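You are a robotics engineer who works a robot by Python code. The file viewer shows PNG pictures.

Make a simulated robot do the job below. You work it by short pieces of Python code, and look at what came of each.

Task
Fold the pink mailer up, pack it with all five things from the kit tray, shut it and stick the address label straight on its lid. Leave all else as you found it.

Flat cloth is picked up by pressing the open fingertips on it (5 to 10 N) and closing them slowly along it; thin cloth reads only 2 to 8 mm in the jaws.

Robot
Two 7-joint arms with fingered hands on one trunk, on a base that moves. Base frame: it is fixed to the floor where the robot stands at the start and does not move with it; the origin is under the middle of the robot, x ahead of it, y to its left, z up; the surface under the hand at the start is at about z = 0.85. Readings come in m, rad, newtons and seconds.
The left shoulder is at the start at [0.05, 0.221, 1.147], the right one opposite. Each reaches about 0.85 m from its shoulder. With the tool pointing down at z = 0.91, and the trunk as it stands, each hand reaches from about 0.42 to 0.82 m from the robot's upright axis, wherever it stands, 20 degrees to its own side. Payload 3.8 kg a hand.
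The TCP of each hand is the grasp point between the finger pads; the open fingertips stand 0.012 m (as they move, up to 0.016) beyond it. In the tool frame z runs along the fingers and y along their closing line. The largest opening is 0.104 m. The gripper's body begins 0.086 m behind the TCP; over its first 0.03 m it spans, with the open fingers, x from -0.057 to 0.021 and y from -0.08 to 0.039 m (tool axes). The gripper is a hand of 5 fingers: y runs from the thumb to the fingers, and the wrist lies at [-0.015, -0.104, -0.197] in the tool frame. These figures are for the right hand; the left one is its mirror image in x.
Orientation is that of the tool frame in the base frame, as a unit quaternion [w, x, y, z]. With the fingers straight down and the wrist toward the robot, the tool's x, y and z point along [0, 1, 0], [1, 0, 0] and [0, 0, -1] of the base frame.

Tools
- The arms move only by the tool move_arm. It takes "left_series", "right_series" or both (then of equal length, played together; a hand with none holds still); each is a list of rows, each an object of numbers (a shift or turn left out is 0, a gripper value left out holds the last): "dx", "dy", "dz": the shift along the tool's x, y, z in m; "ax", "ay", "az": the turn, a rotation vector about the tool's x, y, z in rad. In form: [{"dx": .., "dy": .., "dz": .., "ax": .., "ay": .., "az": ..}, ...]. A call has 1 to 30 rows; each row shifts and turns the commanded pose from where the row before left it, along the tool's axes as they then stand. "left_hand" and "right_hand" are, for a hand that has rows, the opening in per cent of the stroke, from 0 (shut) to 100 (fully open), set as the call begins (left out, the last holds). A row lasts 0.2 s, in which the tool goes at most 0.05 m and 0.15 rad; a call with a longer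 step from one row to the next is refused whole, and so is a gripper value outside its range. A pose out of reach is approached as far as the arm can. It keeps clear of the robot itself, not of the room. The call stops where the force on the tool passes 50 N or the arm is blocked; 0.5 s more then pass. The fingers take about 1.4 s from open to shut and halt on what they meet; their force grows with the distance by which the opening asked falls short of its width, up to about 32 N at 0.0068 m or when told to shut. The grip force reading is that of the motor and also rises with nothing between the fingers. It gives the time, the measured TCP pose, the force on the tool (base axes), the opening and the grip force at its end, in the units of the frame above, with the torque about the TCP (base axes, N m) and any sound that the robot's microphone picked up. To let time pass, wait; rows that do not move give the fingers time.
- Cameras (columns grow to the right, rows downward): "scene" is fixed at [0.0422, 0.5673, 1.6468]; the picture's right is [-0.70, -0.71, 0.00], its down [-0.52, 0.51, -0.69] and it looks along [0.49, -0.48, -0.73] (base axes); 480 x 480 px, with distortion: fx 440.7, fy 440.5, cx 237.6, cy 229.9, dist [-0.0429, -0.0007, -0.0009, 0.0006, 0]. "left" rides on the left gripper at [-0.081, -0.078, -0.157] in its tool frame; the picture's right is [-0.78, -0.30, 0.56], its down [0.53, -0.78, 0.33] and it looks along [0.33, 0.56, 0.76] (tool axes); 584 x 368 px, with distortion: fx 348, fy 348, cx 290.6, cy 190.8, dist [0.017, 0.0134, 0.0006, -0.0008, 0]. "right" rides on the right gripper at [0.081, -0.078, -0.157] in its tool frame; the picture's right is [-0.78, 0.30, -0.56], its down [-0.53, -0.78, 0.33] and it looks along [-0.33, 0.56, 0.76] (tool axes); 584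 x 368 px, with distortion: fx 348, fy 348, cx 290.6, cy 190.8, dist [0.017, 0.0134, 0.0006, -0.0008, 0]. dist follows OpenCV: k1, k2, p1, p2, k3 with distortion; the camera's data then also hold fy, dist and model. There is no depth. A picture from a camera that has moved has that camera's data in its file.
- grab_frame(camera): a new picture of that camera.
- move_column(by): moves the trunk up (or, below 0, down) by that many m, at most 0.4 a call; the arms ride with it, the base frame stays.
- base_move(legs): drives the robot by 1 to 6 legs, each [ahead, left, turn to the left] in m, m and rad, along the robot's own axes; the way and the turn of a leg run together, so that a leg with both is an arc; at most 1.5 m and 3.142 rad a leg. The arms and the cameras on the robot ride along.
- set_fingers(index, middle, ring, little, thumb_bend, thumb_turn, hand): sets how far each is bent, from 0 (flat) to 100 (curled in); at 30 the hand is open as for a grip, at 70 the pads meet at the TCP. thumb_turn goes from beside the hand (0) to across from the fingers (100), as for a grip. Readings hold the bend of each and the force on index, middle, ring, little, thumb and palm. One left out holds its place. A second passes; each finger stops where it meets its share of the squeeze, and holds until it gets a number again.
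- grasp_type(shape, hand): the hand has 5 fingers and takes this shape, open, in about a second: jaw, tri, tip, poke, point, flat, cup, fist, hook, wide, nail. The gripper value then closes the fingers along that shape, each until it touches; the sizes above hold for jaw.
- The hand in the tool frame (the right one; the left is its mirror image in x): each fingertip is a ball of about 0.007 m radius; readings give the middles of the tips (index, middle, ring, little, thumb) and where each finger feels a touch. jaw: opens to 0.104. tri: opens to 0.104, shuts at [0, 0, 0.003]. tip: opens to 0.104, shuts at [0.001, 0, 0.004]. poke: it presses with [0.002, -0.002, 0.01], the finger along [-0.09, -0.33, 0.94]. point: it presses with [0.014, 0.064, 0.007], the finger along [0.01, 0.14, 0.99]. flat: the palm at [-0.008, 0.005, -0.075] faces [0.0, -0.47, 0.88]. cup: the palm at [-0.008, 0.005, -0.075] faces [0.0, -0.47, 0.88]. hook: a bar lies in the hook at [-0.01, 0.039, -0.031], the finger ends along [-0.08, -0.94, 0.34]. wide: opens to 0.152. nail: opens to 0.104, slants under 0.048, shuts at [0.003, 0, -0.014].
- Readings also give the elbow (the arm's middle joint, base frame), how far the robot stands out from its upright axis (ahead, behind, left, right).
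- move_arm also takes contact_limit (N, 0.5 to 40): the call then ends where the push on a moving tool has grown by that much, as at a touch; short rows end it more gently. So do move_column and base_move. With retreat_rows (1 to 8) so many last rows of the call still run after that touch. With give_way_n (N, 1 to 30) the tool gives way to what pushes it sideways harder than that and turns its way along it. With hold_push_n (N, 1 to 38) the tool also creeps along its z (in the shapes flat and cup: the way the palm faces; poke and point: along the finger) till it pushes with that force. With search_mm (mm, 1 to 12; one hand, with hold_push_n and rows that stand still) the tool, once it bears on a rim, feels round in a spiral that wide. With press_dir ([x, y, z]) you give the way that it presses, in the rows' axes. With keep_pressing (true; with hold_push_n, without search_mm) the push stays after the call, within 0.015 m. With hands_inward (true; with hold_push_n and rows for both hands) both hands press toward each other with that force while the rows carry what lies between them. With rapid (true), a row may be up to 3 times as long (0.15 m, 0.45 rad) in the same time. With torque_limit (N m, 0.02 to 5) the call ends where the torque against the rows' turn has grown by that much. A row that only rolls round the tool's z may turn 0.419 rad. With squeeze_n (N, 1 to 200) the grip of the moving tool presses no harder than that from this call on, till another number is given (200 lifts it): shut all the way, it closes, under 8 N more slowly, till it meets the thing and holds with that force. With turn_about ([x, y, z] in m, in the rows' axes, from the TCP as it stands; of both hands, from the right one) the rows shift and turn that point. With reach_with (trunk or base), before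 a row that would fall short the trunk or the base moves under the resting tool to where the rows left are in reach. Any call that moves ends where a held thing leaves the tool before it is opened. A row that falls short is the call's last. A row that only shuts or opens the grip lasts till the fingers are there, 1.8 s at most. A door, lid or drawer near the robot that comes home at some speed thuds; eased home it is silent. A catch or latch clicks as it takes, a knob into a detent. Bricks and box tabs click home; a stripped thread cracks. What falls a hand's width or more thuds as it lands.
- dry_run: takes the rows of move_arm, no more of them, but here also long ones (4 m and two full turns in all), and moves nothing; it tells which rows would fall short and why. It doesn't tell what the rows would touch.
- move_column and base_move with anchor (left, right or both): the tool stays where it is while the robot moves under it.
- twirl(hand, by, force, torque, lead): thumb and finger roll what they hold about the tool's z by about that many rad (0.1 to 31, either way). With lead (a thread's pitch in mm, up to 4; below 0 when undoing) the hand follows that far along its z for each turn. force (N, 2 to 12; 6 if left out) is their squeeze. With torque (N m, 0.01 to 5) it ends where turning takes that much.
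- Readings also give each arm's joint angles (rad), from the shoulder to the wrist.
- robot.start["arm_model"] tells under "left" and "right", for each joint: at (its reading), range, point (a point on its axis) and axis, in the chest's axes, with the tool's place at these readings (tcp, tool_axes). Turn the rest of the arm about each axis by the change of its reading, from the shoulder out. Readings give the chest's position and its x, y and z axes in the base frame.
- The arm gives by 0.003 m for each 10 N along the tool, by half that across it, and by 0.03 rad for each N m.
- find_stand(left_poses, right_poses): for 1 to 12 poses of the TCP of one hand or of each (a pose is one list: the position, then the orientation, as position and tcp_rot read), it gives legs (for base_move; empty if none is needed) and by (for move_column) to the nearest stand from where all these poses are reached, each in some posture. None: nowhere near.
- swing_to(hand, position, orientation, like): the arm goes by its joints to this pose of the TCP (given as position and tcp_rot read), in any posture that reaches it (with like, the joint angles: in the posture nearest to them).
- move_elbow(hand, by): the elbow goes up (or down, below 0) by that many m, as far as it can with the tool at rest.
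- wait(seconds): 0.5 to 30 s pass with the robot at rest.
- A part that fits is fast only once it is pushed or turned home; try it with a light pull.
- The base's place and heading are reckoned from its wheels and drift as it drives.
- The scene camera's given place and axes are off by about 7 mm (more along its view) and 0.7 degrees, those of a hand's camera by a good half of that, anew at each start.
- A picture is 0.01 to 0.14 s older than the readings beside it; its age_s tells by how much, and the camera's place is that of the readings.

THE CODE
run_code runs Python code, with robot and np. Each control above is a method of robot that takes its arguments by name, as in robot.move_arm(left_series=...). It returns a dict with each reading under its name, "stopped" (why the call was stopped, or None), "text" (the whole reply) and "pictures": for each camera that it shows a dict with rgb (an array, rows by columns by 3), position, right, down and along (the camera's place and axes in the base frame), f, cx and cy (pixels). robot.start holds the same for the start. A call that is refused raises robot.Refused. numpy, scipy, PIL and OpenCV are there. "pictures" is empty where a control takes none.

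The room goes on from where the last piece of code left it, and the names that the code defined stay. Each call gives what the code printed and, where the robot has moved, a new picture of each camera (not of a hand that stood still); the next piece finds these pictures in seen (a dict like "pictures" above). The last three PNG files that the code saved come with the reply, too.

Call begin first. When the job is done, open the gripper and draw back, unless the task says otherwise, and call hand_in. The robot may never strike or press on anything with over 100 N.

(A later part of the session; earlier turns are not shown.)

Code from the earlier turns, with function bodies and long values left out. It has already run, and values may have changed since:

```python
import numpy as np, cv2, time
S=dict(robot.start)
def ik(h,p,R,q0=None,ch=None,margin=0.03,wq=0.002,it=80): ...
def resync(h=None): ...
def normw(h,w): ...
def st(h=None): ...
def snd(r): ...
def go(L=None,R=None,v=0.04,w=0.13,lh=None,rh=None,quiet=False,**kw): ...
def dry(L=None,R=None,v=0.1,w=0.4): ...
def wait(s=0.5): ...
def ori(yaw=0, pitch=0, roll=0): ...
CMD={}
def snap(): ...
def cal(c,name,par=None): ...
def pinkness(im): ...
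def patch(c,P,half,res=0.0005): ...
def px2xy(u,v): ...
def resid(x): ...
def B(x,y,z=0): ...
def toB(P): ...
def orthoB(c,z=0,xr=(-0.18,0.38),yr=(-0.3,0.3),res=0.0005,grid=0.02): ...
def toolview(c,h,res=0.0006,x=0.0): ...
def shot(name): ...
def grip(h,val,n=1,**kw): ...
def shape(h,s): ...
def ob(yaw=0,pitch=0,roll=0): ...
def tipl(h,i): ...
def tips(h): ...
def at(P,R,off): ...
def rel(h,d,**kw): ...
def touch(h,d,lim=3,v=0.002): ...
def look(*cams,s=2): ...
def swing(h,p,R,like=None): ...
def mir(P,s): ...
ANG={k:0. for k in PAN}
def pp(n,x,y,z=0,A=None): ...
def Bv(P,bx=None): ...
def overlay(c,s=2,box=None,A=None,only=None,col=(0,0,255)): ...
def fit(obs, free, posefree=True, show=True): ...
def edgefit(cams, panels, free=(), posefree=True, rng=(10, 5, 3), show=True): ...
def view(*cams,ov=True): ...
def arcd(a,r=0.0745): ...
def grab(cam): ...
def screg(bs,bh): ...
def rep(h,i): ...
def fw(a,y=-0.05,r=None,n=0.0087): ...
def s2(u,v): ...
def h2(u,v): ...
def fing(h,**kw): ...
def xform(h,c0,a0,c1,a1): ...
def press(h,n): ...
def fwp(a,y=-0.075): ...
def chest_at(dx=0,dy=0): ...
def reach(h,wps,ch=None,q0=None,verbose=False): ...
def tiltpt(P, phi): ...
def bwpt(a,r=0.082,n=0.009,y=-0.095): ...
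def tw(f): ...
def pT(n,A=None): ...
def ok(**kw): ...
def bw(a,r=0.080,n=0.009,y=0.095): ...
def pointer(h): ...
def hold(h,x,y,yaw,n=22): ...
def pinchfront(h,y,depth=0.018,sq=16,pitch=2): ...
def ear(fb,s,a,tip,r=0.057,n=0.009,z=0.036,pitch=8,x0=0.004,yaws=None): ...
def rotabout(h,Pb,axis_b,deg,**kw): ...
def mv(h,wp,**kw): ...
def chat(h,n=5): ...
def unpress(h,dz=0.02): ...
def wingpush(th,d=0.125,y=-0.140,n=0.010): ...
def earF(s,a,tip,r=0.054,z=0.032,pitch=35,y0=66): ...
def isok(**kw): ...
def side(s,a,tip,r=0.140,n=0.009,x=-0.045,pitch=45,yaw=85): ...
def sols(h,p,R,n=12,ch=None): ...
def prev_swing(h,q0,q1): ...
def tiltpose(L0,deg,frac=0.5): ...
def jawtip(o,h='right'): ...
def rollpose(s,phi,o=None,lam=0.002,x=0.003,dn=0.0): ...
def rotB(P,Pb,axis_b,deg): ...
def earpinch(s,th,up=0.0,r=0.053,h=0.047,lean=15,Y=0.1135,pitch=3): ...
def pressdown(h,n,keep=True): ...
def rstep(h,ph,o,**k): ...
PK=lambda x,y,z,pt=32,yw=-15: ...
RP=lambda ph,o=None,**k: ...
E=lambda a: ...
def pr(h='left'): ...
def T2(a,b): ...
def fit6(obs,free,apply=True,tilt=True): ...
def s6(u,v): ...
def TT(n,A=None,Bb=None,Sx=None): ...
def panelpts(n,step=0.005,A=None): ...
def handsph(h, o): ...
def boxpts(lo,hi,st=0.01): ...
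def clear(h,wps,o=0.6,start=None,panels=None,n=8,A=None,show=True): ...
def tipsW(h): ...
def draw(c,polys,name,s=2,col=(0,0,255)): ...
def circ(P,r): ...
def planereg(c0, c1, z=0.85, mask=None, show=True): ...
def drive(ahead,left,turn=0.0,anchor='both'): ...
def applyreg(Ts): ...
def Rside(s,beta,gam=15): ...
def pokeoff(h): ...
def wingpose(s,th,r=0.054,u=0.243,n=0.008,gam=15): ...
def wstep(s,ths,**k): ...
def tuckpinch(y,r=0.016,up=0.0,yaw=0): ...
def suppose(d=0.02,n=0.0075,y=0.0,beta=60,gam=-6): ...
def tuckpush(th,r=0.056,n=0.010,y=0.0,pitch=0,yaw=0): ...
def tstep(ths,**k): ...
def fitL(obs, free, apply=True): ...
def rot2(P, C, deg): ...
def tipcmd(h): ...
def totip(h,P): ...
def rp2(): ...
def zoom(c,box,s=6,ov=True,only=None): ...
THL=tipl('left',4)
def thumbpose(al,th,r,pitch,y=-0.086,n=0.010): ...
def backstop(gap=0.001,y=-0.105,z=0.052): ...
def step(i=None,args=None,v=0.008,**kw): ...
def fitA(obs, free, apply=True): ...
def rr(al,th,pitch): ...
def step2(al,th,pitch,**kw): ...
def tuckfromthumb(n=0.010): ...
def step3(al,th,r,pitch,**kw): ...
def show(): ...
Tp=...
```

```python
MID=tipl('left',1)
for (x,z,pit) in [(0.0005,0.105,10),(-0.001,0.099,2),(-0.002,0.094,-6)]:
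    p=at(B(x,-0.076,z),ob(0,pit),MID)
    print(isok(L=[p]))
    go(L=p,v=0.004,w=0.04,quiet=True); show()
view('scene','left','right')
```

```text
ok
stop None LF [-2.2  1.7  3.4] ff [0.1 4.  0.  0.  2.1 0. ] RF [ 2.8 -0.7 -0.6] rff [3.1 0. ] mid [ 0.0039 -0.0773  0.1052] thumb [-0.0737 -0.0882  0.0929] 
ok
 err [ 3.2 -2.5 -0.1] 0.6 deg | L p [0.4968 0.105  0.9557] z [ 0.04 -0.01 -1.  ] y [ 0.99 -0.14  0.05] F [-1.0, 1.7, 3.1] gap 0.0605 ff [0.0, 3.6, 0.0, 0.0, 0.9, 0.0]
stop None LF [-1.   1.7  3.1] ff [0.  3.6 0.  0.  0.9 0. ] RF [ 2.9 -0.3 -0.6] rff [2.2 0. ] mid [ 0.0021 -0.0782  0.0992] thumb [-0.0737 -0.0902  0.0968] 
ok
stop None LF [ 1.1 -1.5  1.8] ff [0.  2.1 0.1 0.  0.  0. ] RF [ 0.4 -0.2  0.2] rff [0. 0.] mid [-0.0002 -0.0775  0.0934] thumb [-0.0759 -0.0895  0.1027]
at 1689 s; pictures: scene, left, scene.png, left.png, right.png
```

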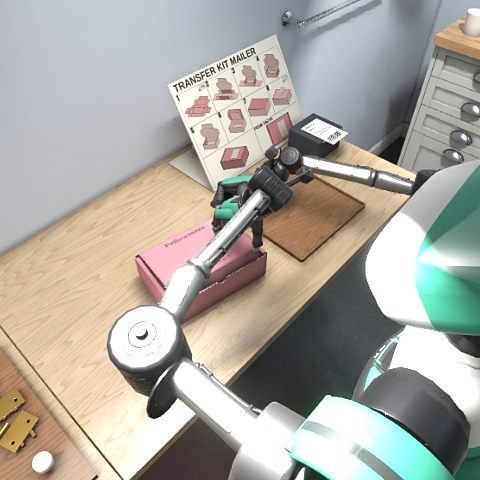

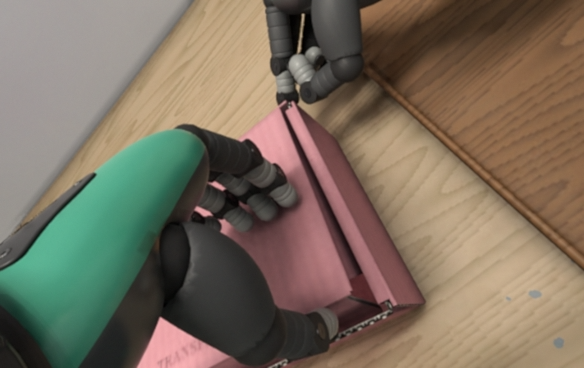

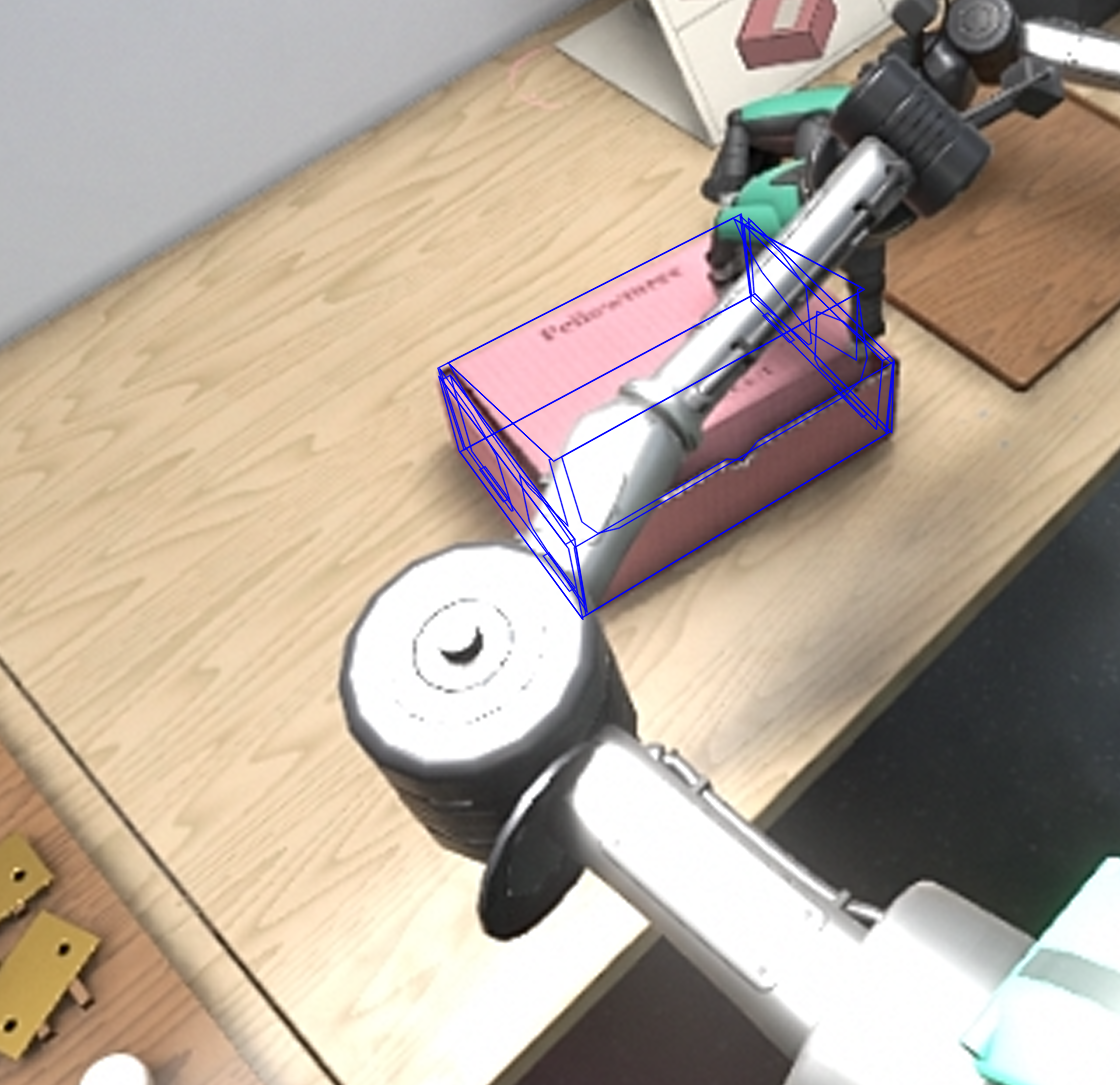

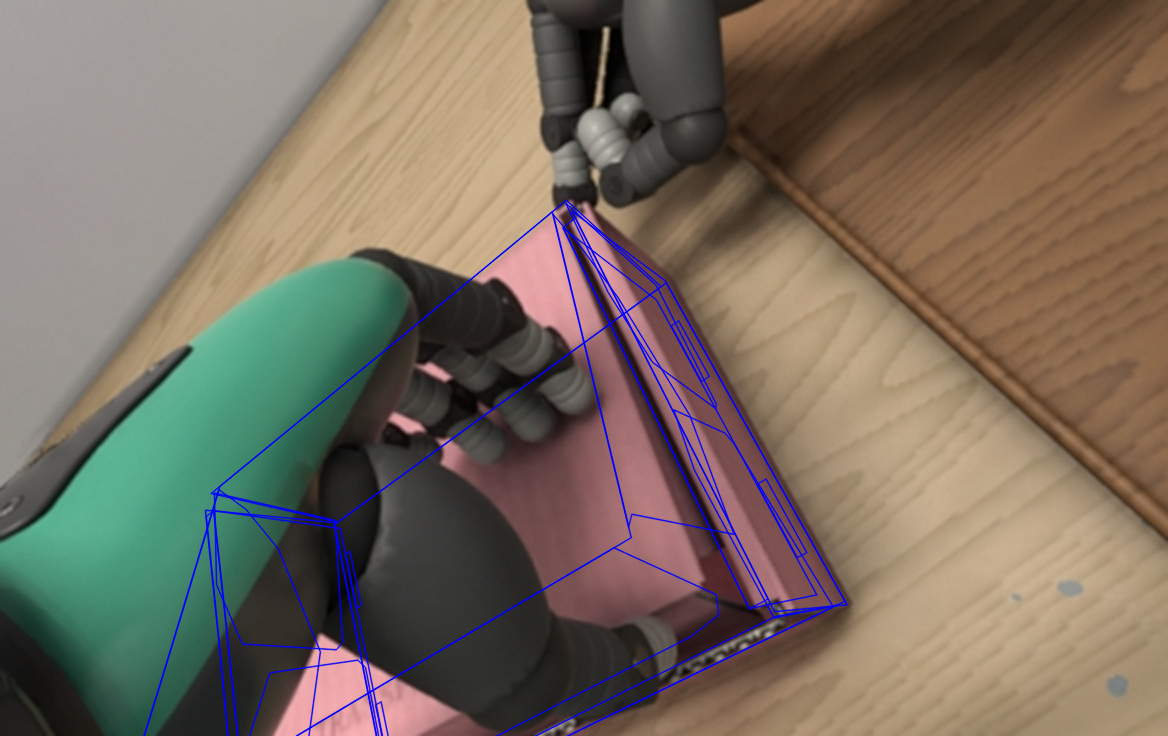

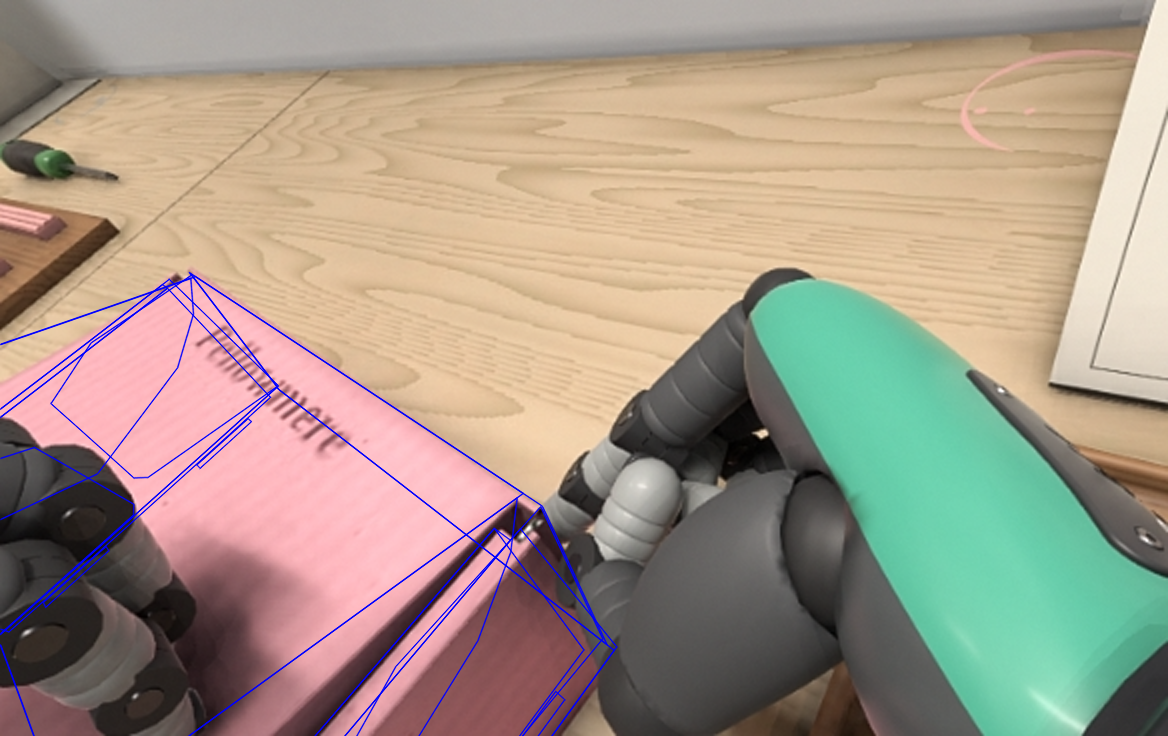

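```python
for z in (0.090,0.086,0.083,0.081,0.079):
    p=at(B(-0.002,-0.076,z),ob(0,-9),MID)
    go(L=p,v=0.002,w=0.04,quiet=True); show()
    if sum(S['left_finger forces'])>7: break
view('scene','left','right',ov=False)
```

```text
stop None LF [ 0.4 -0.2  0.9] ff [0.  2.  0.1 0.1 0.  0. ] RF [ 0.2  0.2 -0.6] rff [0. 0.] mid [ 0.0004 -0.0774  0.0881] thumb [-0.0755 -0.0893  0.1011] 
stop None LF [0.5 0.3 2.2] ff [1.6 0.6 0.  0.  0.  0.1] RF [ 0.1 -0.3 -0.3] rff [0.1 0. ] mid [ 0.0009 -0.0779  0.0866] thumb [-0.075  -0.0896  0.0992] 
stop None LF [0.1 0.6 2.4] ff [1.8 0.3 0.  0.  0.1 0. ] RF [ 0.1 -0.2  0.6] rff [0.1 0.1] mid [ 0.0002 -0.0778  0.0814] thumb [-0.0757 -0.0896  0.0941] 
stop None LF [0.5 0.3 2.2] ff [1.7 0.2 0.  0.1 0.  0. ] RF [0.1 0.3 0.3] rff [0.1 0. ] mid [-0.0002 -0.077   0.0805] thumb [-0.0762 -0.0887  0.0931] 
stop None LF [-0.2 -0.2  4.1] ff [3.8 0.  0.1 0.1 0.1 0. ] RF [-0.1  0.5  0.2] rff [0.1 0.1] mid [ 0.0002 -0.0771  0.08  ] thumb [-0.0758 -0.0888  0.0926]
at 1693 s; pictures: scene, left, scene.png, left.png, right.png
```

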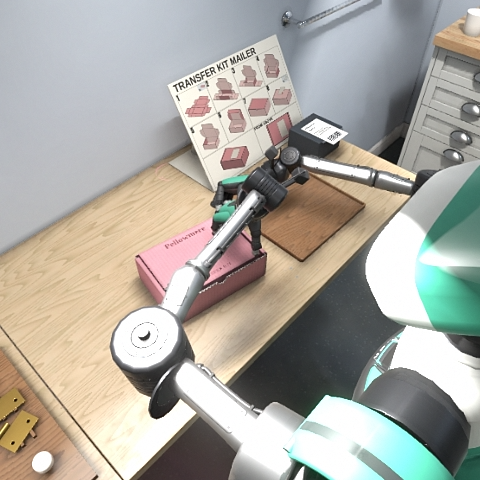

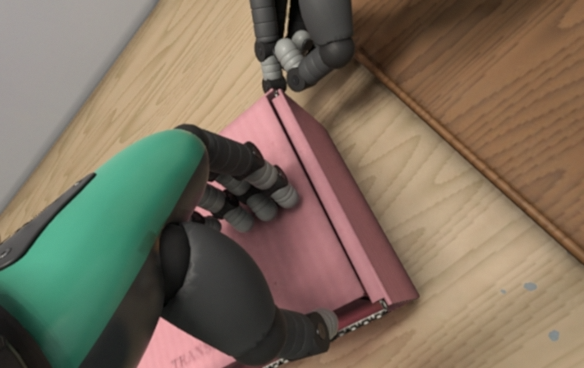

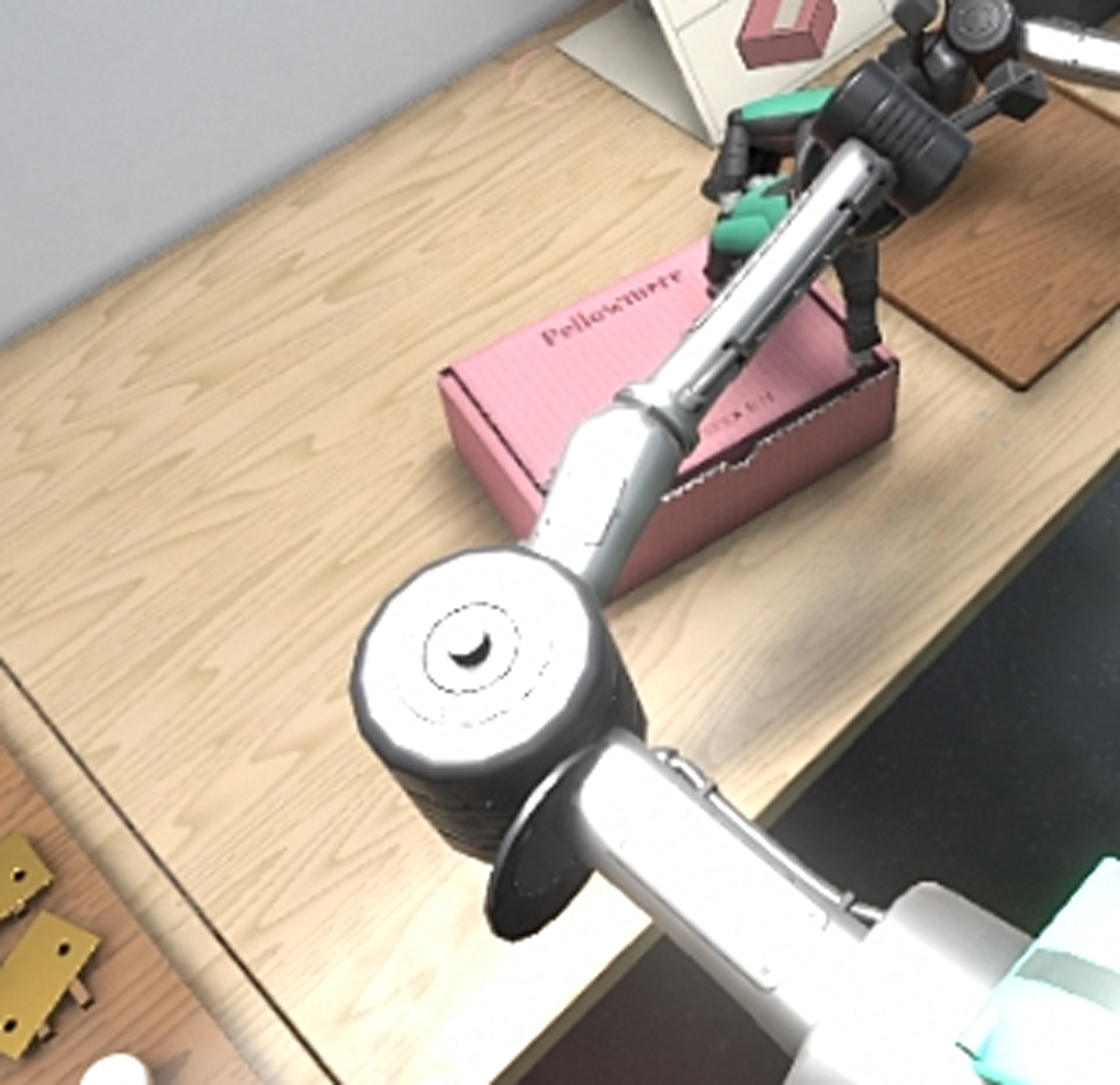

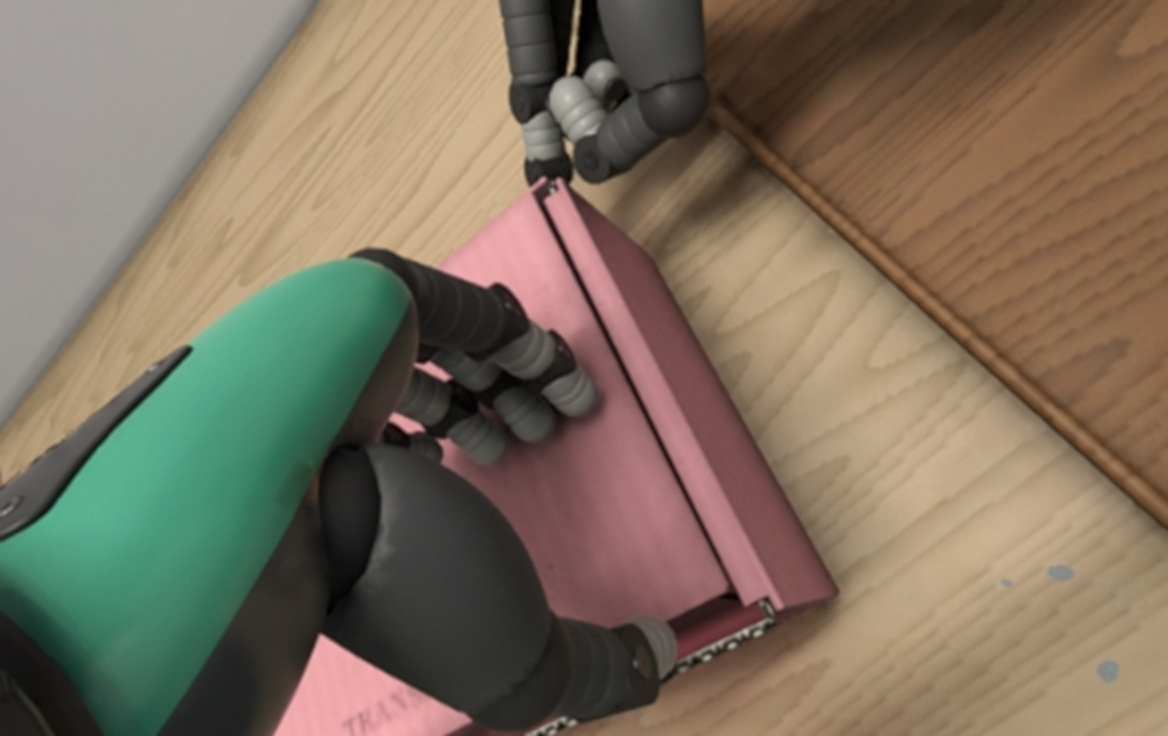

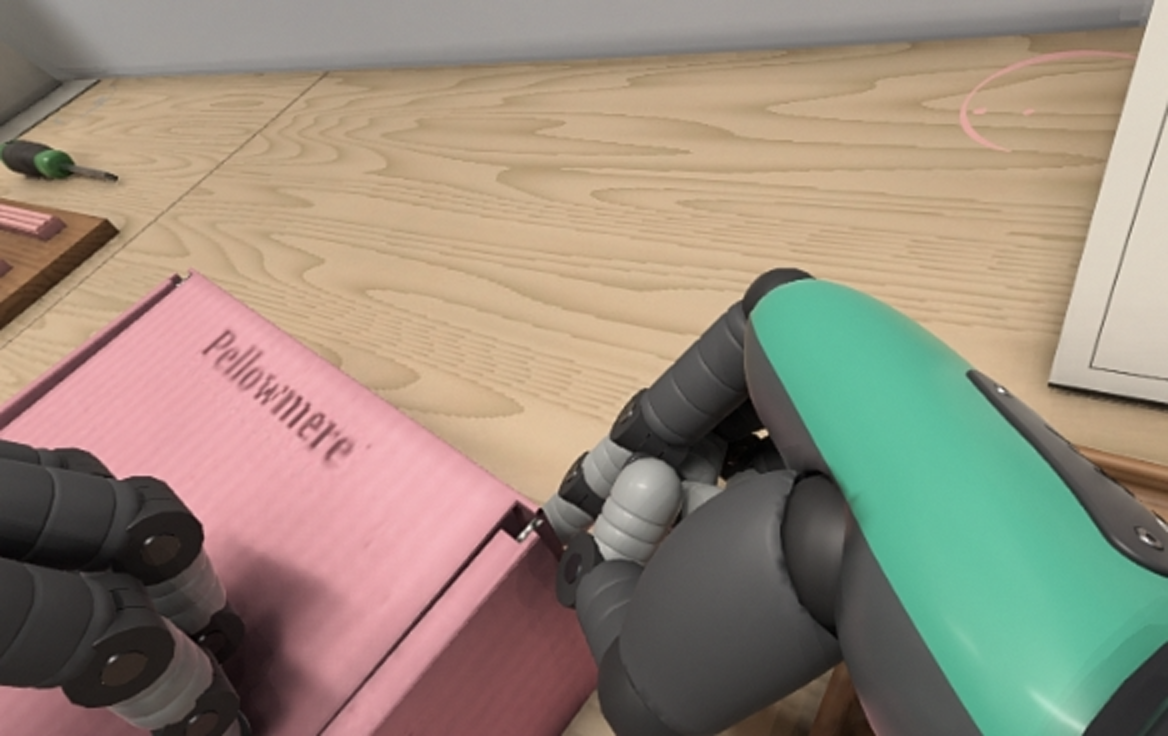

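```python
for z in (0.077,):
    go(L=at(B(-0.002,-0.076,z),ob(0,-9),MID),v=0.001,quiet=True); show()
wait(2); show()
for z in (0.081,0.084,0.088,0.094,0.102):
    go(L=at(B(-0.002,-0.076,z),ob(0,-9),MID),v=0.001,w=0.04,quiet=True); show()
view('scene','left','right',ov=False)
```

```text
stop None LF [-0.2  0.3  5.7] ff [5.1 1.1 0.1 0.  0.1 0. ] RF [ 0.2 -0.8 -0.3] rff [0.2 0. ] mid [-0.0004 -0.0776  0.0789] thumb [-0.0764 -0.0894  0.0909] 
stop None LF [ 0.6 -0.6  5.5] ff [1.6 4.3 0.  0.1 0.1 0. ] RF [-0.3 -0.1 -0.3] rff [0.1 0. ] mid [-0.0002 -0.0781  0.0788] thumb [-0.0762 -0.0899  0.0908] 
stop None LF [0.9 0.1 0.8] ff [1.5 0.1 0.2 0.  0.  0.1] RF [-0.6  0.3  0.2] rff [0. 0.] mid [ 0.0012 -0.0777  0.0794] thumb [-0.0751 -0.09    0.0922] 
 err [ 1.8 -3.  -2.4] 0.4 deg | L p [0.4956 0.1045 0.9455] z [-0.15  0.02 -0.99] y [ 0.98 -0.14 -0.15] F [0.2, 0.4, 0.5] gap 0.0619 ff [0.0, 0.0, 0.0, 0.0, 0.0, 0.0]
stop None LF [0.2 0.4 0.5] ff [0. 0. 0. 0. 0. 0.] RF [-0.9  0.9  0.2] rff [0. 0.] mid [ 0.001  -0.0784  0.0819] thumb [-0.0753 -0.0907  0.0949] 
stop None LF [0.5 0.5 0.4] ff [0.  0.  0.  0.  0.  0.1] RF [-0.2  0.8 -0.3] rff [0.1 0.1] mid [-0.0001 -0.078   0.0871] thumb [-0.0763 -0.0903  0.1001] 
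stop None LF [-0.3  0.4 -1.5] ff [0.  0.  0.  0.1 0.  0.1] RF [0.  0.8 0.3] rff [0. 0.] mid [-0.0012 -0.0772  0.0937] thumb [-0.0775 -0.0895  0.1068] 
stop None LF [-0.4 -0.3  0.6] ff [0.  0.  0.1 0.1 0.1 0. ] RF [-0.4  0.   0.6] rff [0.1 0.1] mid [-0.0023 -0.077   0.1011] thumb [-0.0786 -0.0893  0.1141]
at 1703 s; pictures: scene, left, scene.png, left.png, right.png
```

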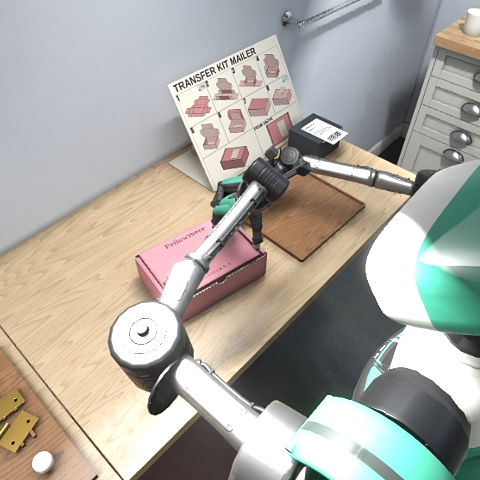

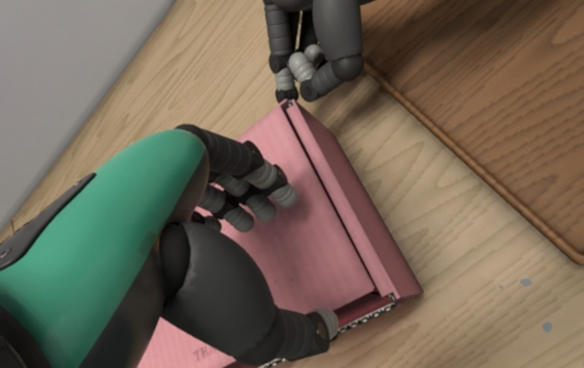

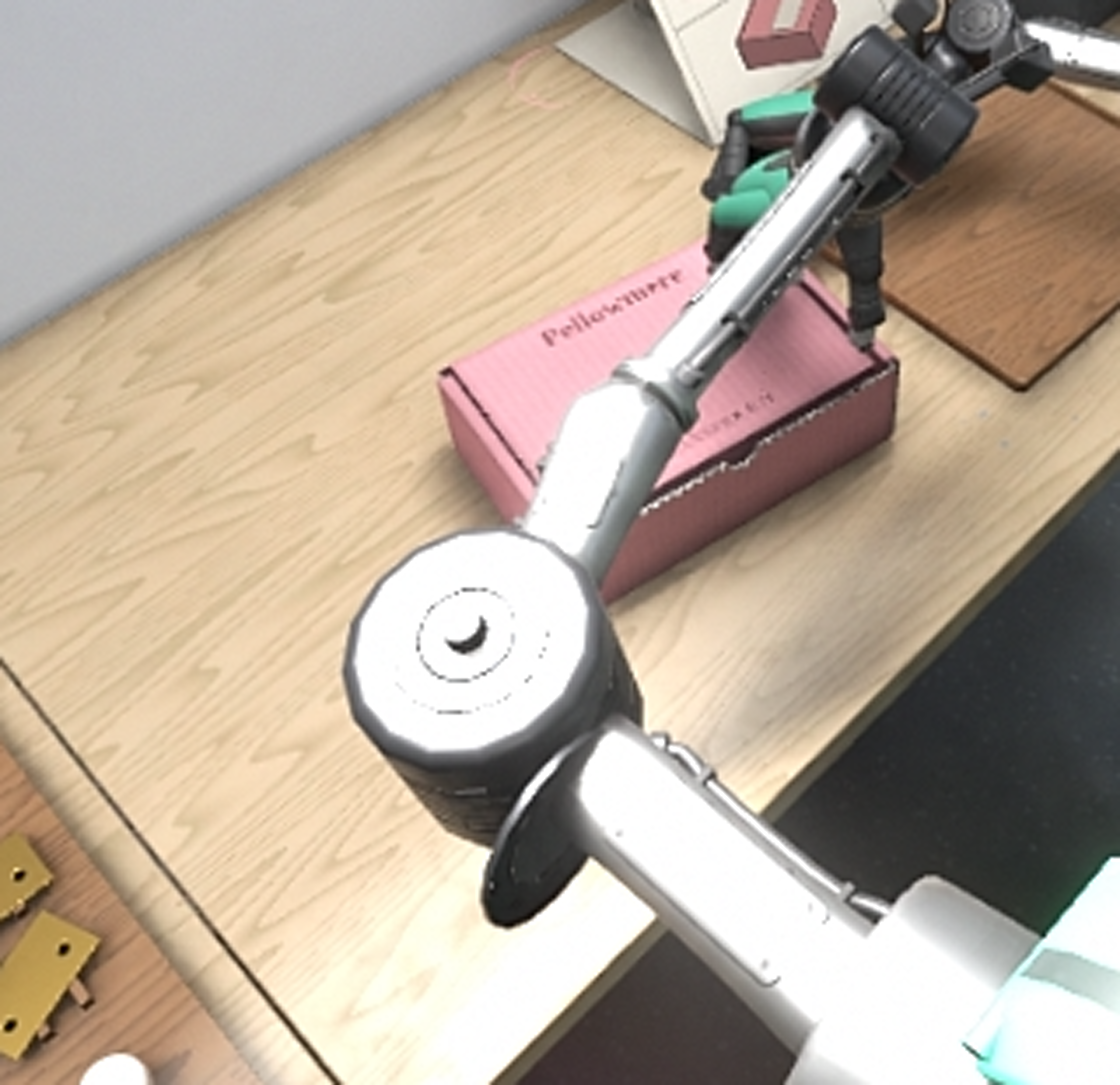

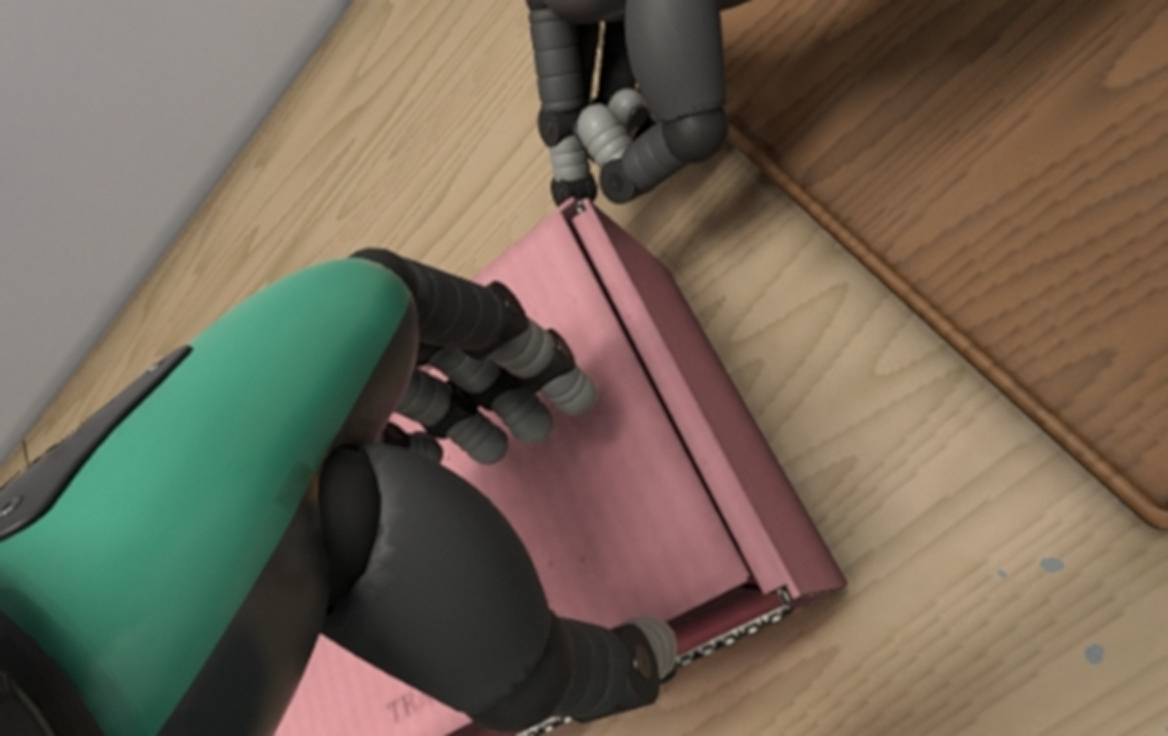

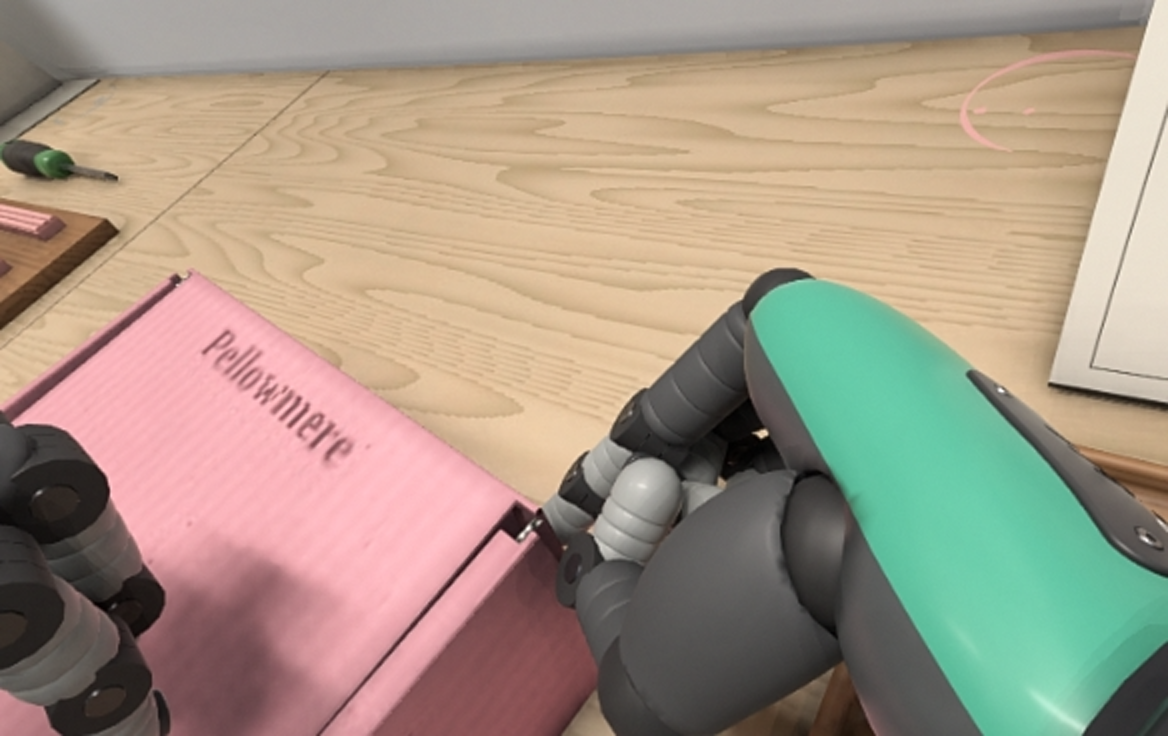

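```python
ANG['lid']=180-ANG['back']+0.5; ANG['tuck']=82
go(L=at(B(-0.002,-0.076,0.125),ob(0,5),MID),v=0.01,quiet=True)
w=[at(B(-0.105,-0.100,0.105),ob(0,25),THL),at(B(-0.100,-0.100,0.060),ob(0,36),THL)]
print(isok(L=w)); clear('left',w,0.6)
go(L=w,v=0.012,quiet=True); show()
print(np.array(tips('left')).round(4))
go(R=backstop(0.003,-0.105,0.052),v=0.003,quiet=True)
go(R=backstop(0.003,-0.103,0.066),v=0.003,quiet=True)
print(np.array(tips('right')).round(4)); show()
view('scene','left','right')
```

```text
ok
  leg 0 clear 29 mm ('front', 'thumb', np.float64(0.75))
  leg 1 clear 11 mm ('front', 'thumb', np.float64(1.0))
stop None LF [-1.2  1.  -0.9] ff [0.1 0.  0.1 0.  0.  0. ] RF [-0.2 -0.6  0.5] rff [0. 0.] mid [-0.0356 -0.0886  0.104 ] thumb [-0.0988 -0.1014  0.0596] 
[[-0.0359 -0.1064  0.1041]
 [-0.0356 -0.0886  0.104 ]
 [-0.0377 -0.0737  0.1069]
 [-0.0429 -0.0573  0.1181]
 [-0.0988 -0.1014  0.0596]]
[[ 0.0965 -0.103   0.0609]
 [ 0.1134 -0.1473  0.0803]
 [ 0.1169 -0.1641  0.0729]
 [ 0.12   -0.176   0.0661]
 [ 0.1073 -0.1358  0.0888]]
stop None LF [ 0.1 -0.3  0. ] ff [0.  0.1 0.  0.1 0.  0.1] RF [-0.6 -0.8  0.7] rff [0. 0.] mid [-0.0358 -0.0887  0.1042] thumb [-0.0989 -0.1014  0.0596]
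at 1708 s; pictures: scene, right, left, scene.png, left.png, right.png
```

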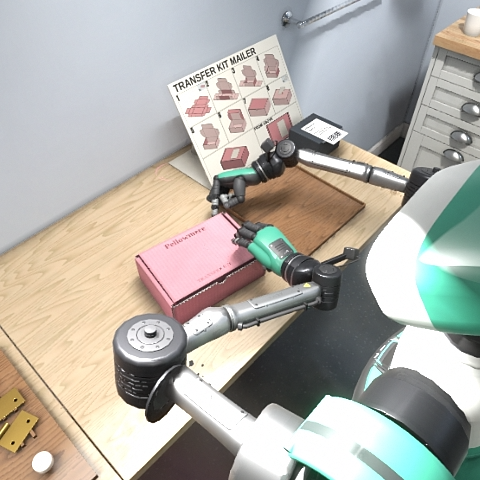

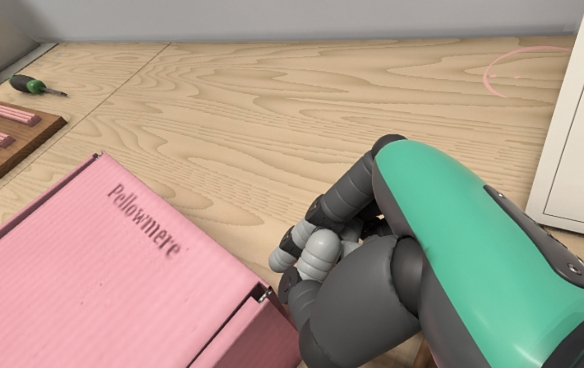

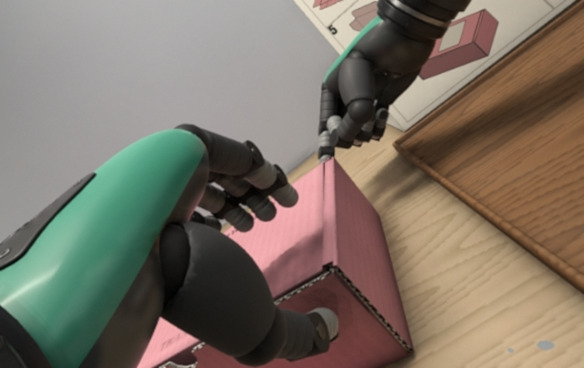

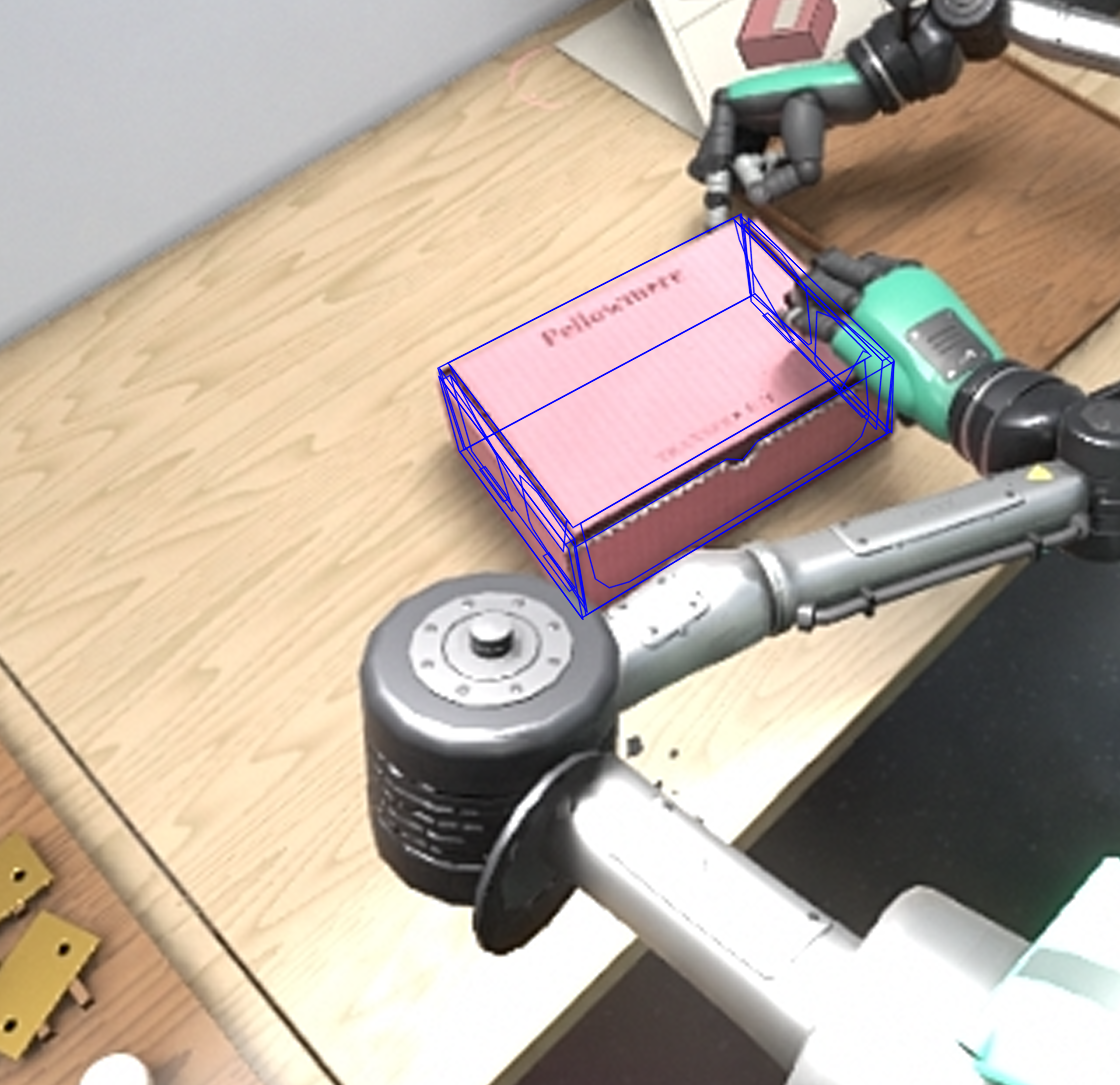

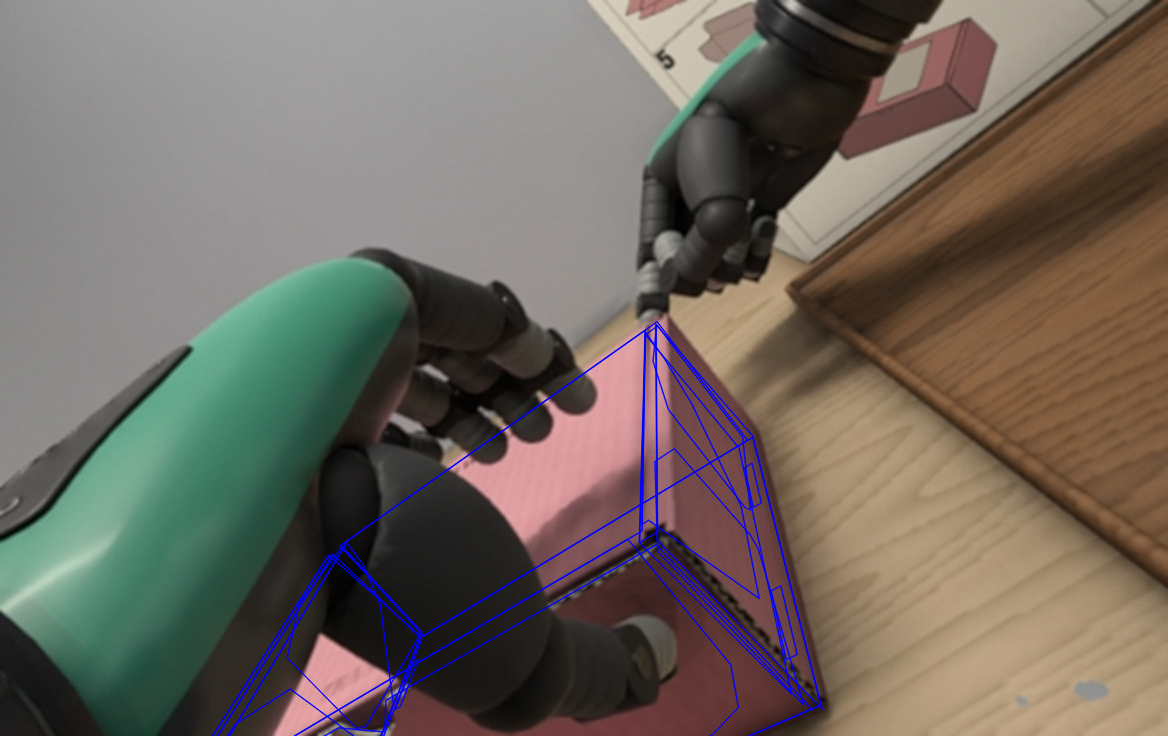

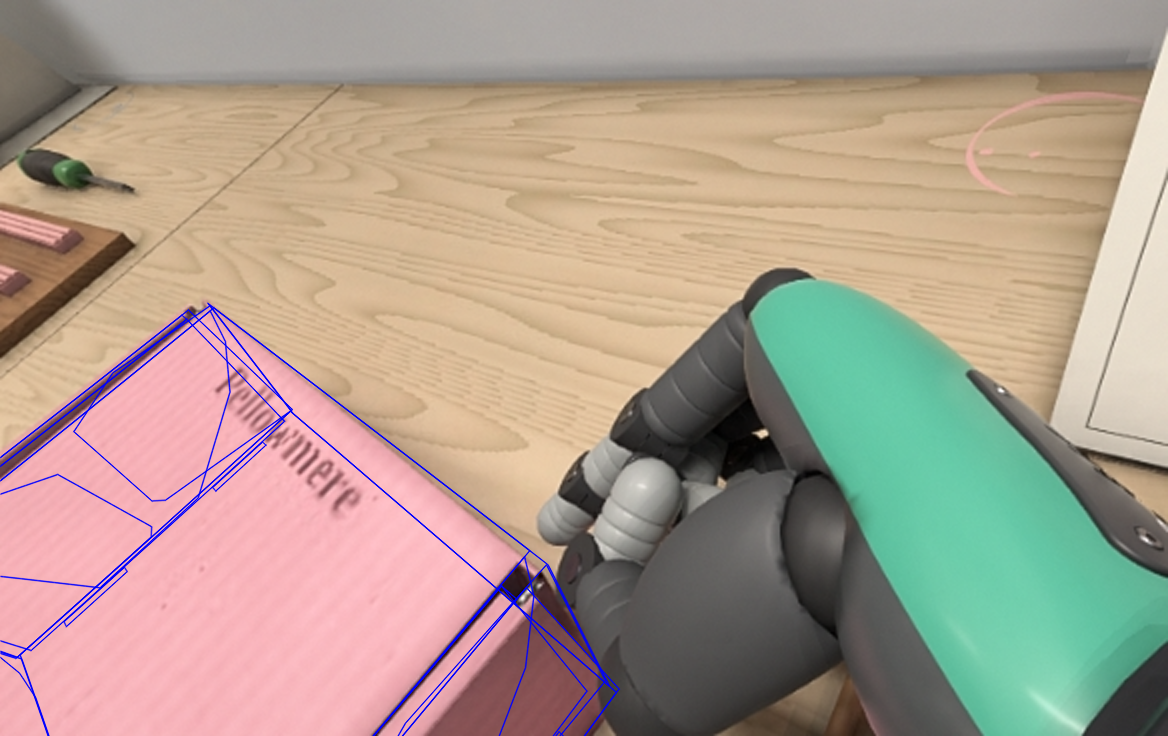

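```python
def show2():
    print('stop',S['stopped'],'LF',np.round(S['left_wrist_force'],1),'ff',np.round(S['left_finger forces'],1),'RF',np.round(S['right_wrist_force'],1),'rff',np.round(S['right_finger forces'],1),'Lthumb',np.array(tips('left'))[4].round(4),'Ridx',np.array(tips('right'))[0].round(4), S.get('heard') if 'heard' in S['text'] else '')
go(L=at(B(-0.091,-0.100,0.060),ob(0,36),THL),v=0.002,quiet=True); show2()
for g in (-0.002,-0.005,-0.008,-0.011,-0.013):
    go(R=backstop(g,-0.103,0.066),v=0.001,quiet=True); show2()
    if sum(S['right_finger forces'])>7: break
view('scene','left','right',ov=False)
```

```text
stop None LF [ 0.  -0.5 -0.2] ff [0.  0.1 0.  0.  0.3 0.1] RF [-0.6  0.   0.5] rff [0.  0.  0.  0.  0.  0.1] Lthumb [-0.0904 -0.1     0.0593] Ridx [ 0.0964 -0.1031  0.0606] 
stop None LF [-0.3  0.3 -1.1] ff [0.  0.  0.  0.  0.2 0.1] RF [-0.7 -0.6  0. ] rff [0.  0.  0.1 0.  0.  0.1] Lthumb [-0.0905 -0.1     0.0595] Ridx [ 0.0923 -0.1027  0.0628] 
stop None LF [ 0.2 -0.2  0. ] ff [0.1 0.  0.  0.  0.3 0. ] RF [ 0.7  0.4 -0.1] rff [0.  0.1 0.  0.1 0.1 0. ] Lthumb [-0.0906 -0.1001  0.0595] Ridx [ 0.0895 -0.1024  0.0619] 
stop None LF [-0.6  0.3 -0.3] ff [0.  0.  0.1 0.  0.3 0. ] RF [ 1.  -0.5 -0.3] rff [0.9 0.  0.1 0.1 0.  0. ] Lthumb [-0.0905 -0.1001  0.0594] Ridx [ 0.0874 -0.1036  0.0617] 
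stop None LF [-0.6 -0.1  0. ] ff [0.  0.  0.  0.  0.8 0. ] RF [1.5 0.7 0. ] rff [2.2 0.  0.  0.  0.  0. ] Lthumb [-0.0914 -0.0995  0.0586] Ridx [ 0.0845 -0.1038  0.0618] 
stop None LF [-2.5  0.2  0.3] ff [0.1 0.1 0.  0.1 2.7 0. ] RF [ 4.2 -0.4 -0.8] rff [3.7 0.  0.1 0.  0.  0. ] Lthumb [-0.0932 -0.101   0.0586] Ridx [ 0.0835 -0.1041  0.0624]
at 1714 s; pictures: scene, right, left, scene.png, left.png, right.png
```

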